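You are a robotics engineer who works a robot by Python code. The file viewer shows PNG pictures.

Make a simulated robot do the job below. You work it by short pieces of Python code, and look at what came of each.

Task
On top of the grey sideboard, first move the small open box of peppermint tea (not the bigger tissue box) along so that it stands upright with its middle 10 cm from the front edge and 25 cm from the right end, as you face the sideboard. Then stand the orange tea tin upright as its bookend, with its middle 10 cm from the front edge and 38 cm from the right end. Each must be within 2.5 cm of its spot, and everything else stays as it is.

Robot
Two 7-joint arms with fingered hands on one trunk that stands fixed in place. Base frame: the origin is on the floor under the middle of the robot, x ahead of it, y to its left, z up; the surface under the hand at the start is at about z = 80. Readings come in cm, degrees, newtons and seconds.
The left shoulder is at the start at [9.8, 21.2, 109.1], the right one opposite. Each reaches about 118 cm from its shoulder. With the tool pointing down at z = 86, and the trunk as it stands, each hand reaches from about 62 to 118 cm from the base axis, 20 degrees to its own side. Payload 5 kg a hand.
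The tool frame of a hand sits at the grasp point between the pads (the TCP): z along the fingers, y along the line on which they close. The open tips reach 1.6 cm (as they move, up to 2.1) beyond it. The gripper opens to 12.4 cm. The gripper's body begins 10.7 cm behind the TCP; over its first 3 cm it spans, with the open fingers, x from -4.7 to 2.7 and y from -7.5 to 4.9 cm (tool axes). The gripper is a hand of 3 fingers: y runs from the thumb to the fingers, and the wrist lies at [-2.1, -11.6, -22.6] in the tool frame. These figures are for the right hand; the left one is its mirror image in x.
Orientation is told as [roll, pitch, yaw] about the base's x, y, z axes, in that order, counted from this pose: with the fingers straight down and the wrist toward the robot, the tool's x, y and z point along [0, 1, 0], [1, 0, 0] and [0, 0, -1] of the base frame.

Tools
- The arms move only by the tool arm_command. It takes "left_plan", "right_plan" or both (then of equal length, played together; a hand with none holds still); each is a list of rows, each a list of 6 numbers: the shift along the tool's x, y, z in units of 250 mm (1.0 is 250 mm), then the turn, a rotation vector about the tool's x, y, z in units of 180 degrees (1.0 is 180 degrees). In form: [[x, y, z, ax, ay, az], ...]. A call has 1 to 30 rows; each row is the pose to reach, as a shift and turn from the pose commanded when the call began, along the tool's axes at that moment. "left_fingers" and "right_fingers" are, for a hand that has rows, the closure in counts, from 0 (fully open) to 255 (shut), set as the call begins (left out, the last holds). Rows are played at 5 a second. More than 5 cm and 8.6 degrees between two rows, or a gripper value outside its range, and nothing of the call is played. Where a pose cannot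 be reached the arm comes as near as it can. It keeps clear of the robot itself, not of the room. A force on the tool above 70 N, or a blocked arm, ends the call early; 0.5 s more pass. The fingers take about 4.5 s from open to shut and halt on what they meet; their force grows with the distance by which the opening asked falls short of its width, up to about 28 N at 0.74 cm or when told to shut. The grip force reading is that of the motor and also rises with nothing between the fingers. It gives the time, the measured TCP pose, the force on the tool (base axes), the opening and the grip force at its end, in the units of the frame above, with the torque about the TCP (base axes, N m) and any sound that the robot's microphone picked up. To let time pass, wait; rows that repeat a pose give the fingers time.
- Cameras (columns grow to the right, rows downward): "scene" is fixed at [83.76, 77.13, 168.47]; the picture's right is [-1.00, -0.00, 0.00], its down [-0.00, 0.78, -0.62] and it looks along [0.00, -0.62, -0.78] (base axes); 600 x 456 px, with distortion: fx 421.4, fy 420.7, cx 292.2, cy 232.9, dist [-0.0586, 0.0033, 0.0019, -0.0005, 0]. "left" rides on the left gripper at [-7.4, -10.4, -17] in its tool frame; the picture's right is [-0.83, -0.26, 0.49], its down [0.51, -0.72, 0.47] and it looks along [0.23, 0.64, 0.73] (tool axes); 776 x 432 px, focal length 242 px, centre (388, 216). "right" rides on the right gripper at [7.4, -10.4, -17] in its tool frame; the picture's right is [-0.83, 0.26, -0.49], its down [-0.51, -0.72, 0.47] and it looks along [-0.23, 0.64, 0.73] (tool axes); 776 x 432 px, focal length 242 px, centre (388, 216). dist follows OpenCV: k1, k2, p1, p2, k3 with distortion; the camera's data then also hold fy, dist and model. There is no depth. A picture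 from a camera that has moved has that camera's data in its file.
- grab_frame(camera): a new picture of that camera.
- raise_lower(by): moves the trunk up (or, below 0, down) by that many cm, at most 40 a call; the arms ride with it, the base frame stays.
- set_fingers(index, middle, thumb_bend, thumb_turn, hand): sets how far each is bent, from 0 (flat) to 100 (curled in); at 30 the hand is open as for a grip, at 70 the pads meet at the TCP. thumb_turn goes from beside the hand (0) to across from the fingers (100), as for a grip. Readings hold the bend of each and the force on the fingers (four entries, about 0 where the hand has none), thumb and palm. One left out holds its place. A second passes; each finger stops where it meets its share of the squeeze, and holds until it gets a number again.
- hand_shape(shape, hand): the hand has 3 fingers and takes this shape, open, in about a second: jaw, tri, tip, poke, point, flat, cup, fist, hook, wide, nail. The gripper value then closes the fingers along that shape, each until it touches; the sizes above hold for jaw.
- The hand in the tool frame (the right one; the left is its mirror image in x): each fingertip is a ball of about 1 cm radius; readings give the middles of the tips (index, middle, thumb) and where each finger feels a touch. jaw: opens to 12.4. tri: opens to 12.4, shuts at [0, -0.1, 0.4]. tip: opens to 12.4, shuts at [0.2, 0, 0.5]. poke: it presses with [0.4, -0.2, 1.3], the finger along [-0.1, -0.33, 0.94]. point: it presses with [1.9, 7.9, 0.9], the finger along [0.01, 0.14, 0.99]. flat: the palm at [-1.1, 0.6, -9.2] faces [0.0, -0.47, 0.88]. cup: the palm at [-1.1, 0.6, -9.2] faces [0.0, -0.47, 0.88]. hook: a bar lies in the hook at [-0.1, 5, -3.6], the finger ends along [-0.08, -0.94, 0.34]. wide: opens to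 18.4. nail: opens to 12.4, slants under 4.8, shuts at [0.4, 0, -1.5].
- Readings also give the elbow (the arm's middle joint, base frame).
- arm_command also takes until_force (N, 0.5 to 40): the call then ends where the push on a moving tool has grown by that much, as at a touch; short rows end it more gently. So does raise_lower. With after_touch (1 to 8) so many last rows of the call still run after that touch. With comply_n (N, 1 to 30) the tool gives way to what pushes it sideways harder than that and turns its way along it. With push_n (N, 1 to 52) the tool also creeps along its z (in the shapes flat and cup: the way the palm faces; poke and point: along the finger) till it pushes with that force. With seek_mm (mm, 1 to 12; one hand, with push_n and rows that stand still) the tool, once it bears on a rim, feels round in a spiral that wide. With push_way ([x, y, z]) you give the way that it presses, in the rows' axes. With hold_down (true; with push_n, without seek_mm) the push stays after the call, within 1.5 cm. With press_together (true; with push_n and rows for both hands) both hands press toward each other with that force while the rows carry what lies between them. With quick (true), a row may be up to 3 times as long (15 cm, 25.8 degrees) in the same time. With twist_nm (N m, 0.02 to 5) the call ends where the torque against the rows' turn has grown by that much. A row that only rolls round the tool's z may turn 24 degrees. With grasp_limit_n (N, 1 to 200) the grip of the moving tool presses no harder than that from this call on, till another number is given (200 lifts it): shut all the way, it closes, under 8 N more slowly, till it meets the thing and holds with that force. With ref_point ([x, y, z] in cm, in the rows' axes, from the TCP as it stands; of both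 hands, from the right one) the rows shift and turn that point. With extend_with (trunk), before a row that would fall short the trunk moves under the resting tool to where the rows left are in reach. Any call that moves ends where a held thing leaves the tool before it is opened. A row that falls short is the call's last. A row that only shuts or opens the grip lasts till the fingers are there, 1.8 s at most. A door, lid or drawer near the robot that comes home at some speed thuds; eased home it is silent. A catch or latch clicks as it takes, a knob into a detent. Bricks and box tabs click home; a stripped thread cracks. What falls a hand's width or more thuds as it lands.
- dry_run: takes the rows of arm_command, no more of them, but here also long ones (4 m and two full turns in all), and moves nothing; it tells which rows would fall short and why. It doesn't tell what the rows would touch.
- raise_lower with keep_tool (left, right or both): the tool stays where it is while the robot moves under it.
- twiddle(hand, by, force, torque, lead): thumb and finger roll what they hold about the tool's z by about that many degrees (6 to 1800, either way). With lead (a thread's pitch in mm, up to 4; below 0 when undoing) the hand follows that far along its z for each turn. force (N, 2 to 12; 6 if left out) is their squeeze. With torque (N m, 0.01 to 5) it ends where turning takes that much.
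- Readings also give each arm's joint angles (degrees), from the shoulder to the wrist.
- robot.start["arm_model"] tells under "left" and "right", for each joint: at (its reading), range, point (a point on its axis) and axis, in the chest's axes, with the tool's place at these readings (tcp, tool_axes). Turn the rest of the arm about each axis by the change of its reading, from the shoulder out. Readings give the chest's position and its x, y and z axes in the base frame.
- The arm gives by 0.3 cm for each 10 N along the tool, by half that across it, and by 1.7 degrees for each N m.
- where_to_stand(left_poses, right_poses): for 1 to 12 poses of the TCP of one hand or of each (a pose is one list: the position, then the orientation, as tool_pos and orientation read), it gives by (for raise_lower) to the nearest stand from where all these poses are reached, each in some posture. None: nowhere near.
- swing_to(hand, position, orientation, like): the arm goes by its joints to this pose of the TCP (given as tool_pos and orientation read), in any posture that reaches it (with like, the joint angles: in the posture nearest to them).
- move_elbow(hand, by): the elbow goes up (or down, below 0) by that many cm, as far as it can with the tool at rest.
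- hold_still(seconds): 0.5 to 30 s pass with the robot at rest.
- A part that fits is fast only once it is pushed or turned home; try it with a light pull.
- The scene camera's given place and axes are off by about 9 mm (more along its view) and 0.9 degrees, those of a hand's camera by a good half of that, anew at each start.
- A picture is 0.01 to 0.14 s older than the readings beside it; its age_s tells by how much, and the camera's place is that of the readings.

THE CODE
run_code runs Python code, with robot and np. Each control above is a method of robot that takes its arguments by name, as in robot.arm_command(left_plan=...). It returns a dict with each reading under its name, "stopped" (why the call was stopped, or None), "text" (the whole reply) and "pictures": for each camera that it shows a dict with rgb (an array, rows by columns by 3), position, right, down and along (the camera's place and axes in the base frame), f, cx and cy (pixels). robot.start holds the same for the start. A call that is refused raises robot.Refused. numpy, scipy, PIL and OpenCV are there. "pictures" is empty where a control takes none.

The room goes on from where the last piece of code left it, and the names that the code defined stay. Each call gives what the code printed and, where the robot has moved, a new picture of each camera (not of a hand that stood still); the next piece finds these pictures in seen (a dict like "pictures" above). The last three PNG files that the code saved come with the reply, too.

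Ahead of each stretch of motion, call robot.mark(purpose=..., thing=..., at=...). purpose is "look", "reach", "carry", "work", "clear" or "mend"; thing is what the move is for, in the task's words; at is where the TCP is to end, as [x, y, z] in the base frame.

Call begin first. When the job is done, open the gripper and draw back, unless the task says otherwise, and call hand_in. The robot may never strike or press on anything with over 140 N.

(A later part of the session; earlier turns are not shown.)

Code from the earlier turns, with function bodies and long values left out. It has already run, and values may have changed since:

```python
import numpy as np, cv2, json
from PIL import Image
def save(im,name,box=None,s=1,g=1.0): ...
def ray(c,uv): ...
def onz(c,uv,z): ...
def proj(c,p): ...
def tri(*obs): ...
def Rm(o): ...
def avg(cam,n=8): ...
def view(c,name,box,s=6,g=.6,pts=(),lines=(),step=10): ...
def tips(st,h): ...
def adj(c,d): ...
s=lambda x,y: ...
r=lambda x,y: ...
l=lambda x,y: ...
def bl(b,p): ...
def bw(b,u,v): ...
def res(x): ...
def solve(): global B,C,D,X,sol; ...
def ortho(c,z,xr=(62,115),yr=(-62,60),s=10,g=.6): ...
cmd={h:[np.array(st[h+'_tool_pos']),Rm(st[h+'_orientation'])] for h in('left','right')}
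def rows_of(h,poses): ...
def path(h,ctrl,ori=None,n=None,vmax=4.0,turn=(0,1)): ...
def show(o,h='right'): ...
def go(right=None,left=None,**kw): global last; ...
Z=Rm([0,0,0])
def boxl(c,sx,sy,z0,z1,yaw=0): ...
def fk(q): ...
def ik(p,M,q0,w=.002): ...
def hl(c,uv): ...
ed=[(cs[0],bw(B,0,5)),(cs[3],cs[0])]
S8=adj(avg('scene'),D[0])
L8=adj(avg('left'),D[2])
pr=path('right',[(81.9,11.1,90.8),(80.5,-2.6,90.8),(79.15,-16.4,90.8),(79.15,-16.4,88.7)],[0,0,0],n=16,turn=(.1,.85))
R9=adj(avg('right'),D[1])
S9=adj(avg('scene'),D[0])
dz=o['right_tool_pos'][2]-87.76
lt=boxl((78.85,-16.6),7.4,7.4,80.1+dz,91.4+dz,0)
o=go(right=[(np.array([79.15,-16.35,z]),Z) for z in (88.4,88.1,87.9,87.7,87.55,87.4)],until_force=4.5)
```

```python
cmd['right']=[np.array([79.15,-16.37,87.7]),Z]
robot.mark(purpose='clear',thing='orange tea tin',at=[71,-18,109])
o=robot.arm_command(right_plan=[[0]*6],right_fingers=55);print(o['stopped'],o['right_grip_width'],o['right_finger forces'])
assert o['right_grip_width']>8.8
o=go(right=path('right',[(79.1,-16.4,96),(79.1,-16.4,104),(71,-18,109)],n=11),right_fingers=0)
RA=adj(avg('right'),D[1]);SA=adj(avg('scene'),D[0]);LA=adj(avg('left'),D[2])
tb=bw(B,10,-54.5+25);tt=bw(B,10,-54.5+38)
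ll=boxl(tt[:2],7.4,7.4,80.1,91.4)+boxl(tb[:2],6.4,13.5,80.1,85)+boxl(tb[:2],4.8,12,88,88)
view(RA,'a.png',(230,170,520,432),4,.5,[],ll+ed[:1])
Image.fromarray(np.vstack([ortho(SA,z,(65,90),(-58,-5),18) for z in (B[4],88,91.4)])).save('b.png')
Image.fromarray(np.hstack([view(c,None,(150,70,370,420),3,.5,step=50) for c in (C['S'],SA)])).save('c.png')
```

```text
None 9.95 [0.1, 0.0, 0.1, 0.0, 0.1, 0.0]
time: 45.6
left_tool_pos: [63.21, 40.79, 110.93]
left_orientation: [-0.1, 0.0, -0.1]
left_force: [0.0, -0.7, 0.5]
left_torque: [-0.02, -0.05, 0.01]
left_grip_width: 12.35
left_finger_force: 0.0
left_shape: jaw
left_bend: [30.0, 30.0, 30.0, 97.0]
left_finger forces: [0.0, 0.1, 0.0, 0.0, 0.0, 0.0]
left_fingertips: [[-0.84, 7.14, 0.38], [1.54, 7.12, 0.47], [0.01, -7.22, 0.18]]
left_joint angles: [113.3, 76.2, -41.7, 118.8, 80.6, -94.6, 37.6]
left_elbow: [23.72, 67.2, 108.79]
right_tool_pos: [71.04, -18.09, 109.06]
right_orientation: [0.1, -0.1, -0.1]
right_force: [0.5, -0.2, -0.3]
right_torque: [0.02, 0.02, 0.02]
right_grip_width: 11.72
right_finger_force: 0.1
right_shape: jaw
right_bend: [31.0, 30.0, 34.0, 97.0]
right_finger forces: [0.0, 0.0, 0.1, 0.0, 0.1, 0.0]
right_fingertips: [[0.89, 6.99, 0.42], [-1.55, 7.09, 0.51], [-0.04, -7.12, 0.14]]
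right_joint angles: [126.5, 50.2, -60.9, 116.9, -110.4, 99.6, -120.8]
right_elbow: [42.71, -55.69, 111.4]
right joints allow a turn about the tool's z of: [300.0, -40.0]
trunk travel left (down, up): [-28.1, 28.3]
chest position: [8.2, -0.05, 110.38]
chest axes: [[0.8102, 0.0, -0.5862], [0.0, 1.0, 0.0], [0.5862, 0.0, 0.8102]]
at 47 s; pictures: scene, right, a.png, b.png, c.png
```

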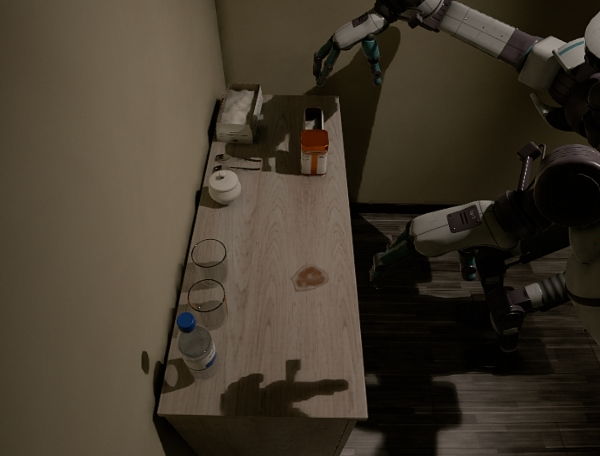

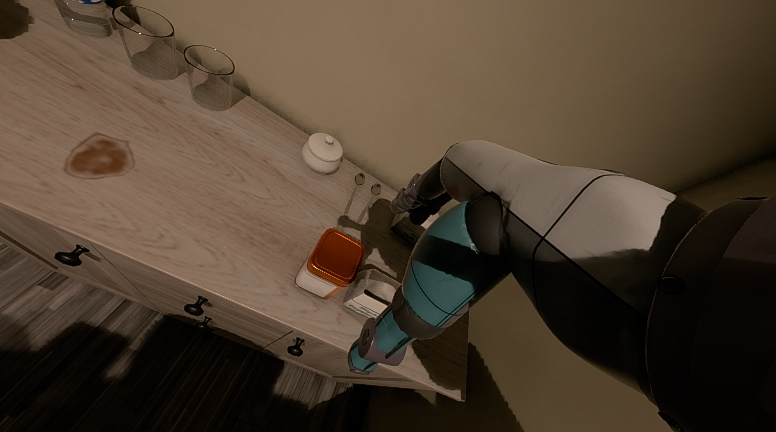

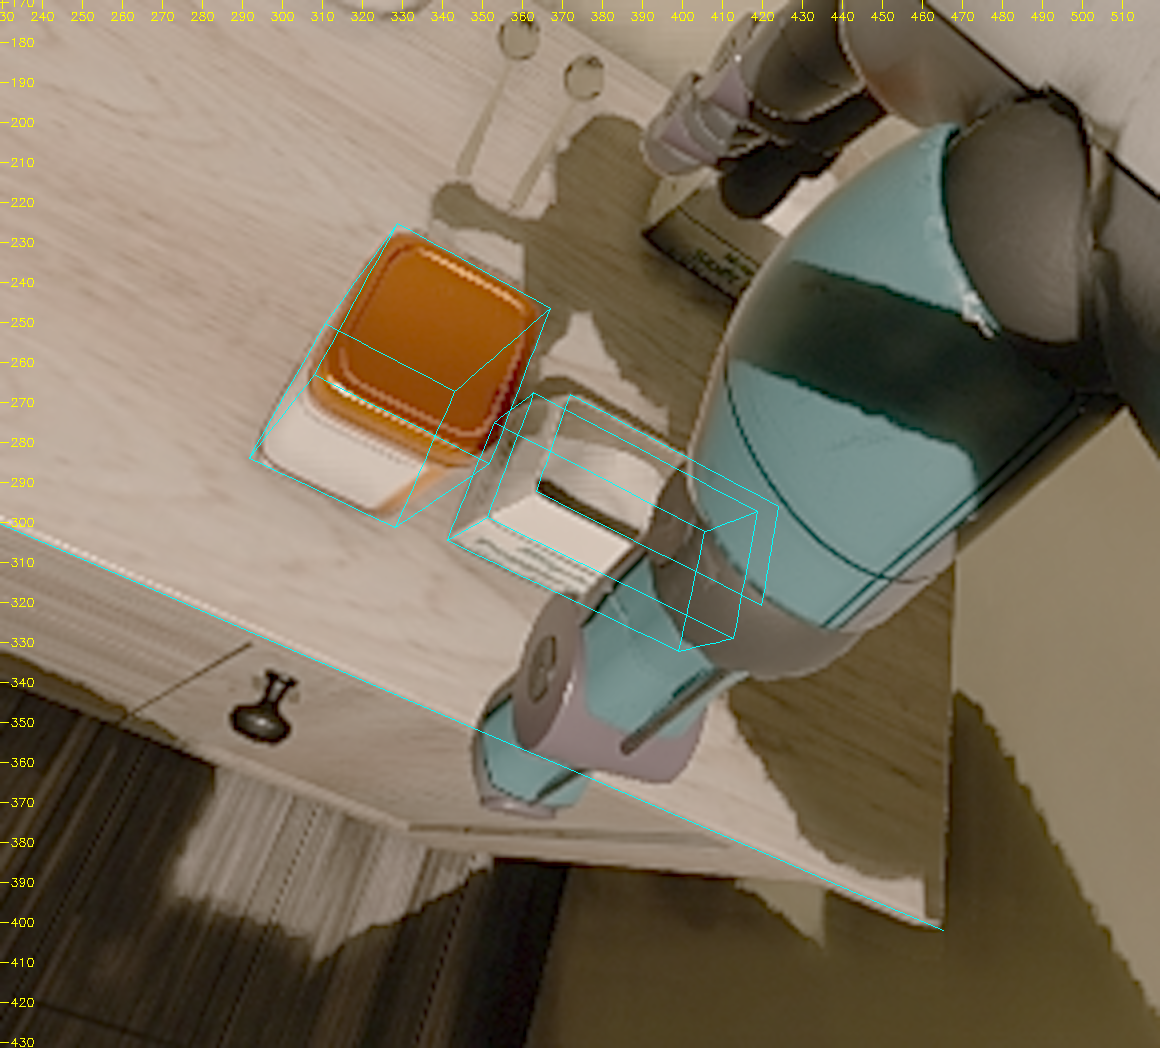

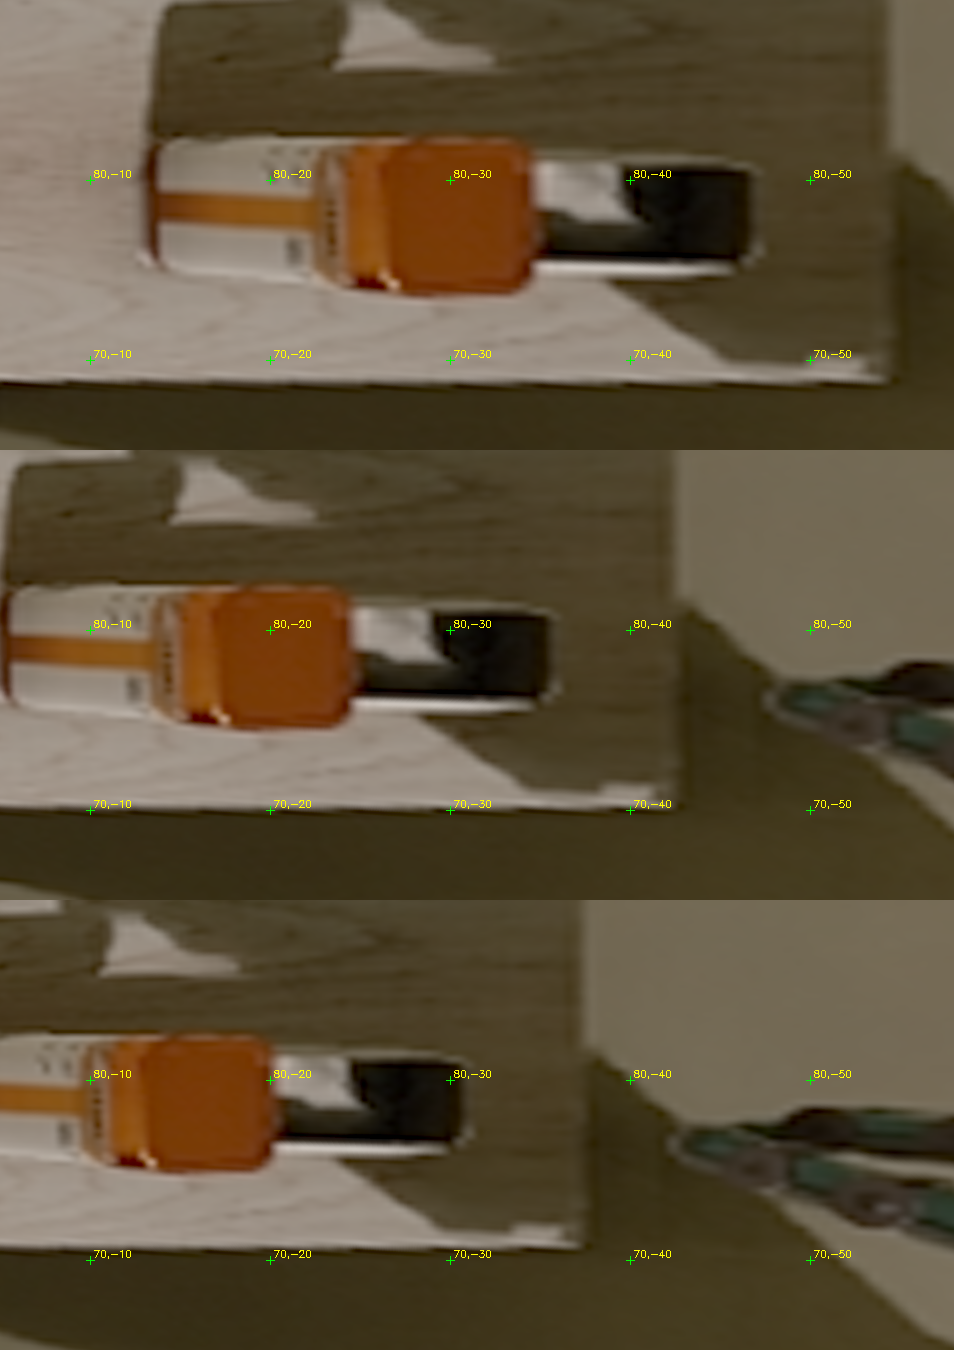

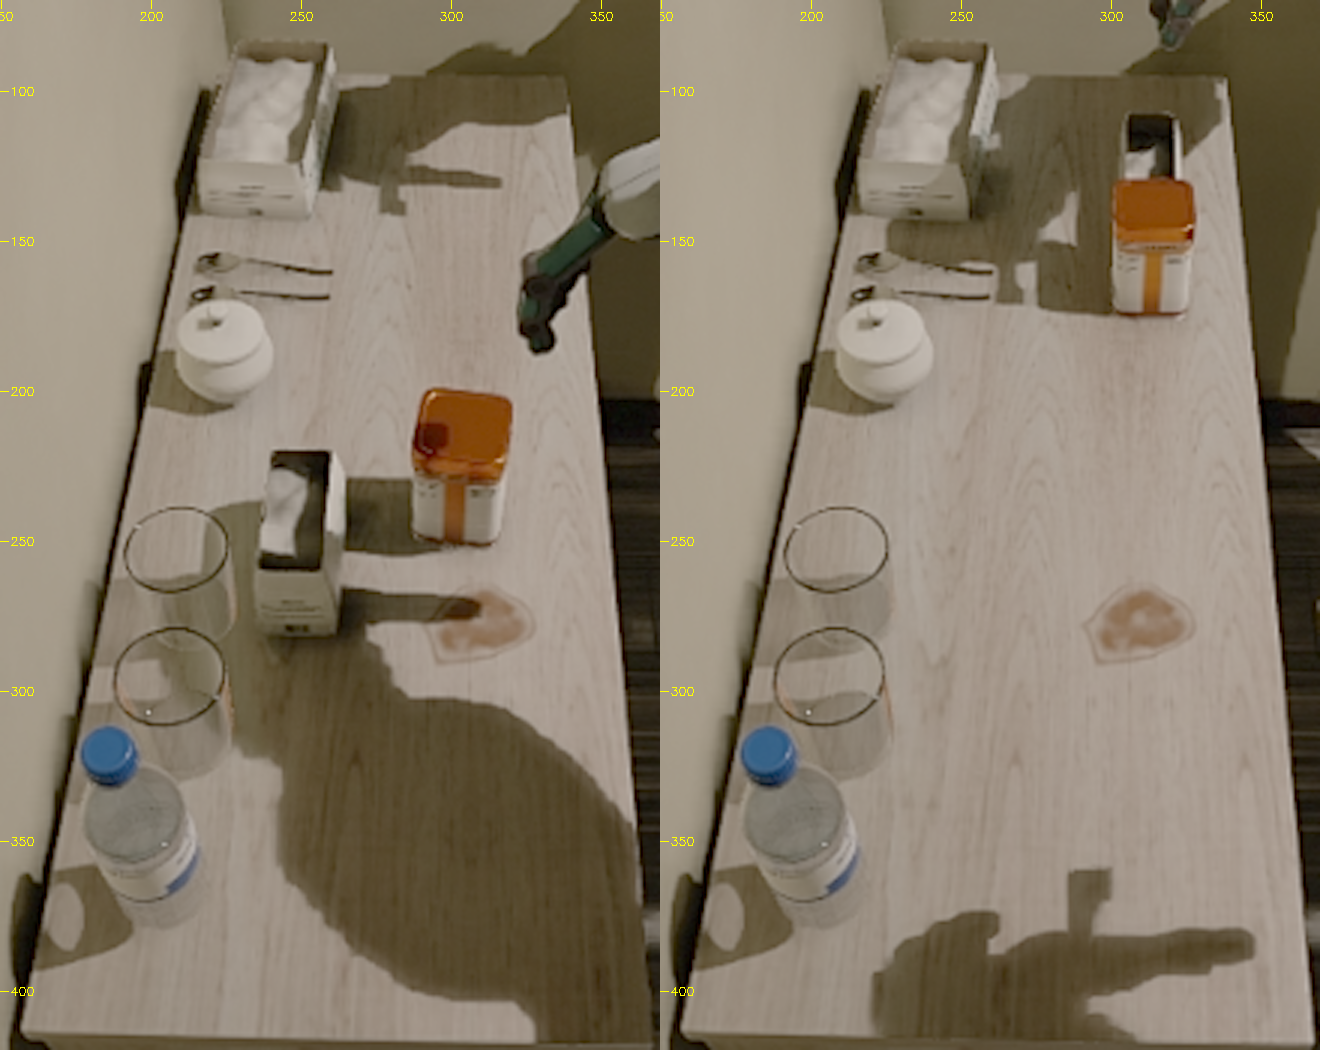

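Request:
hand_in()

```text
Handed in.
```

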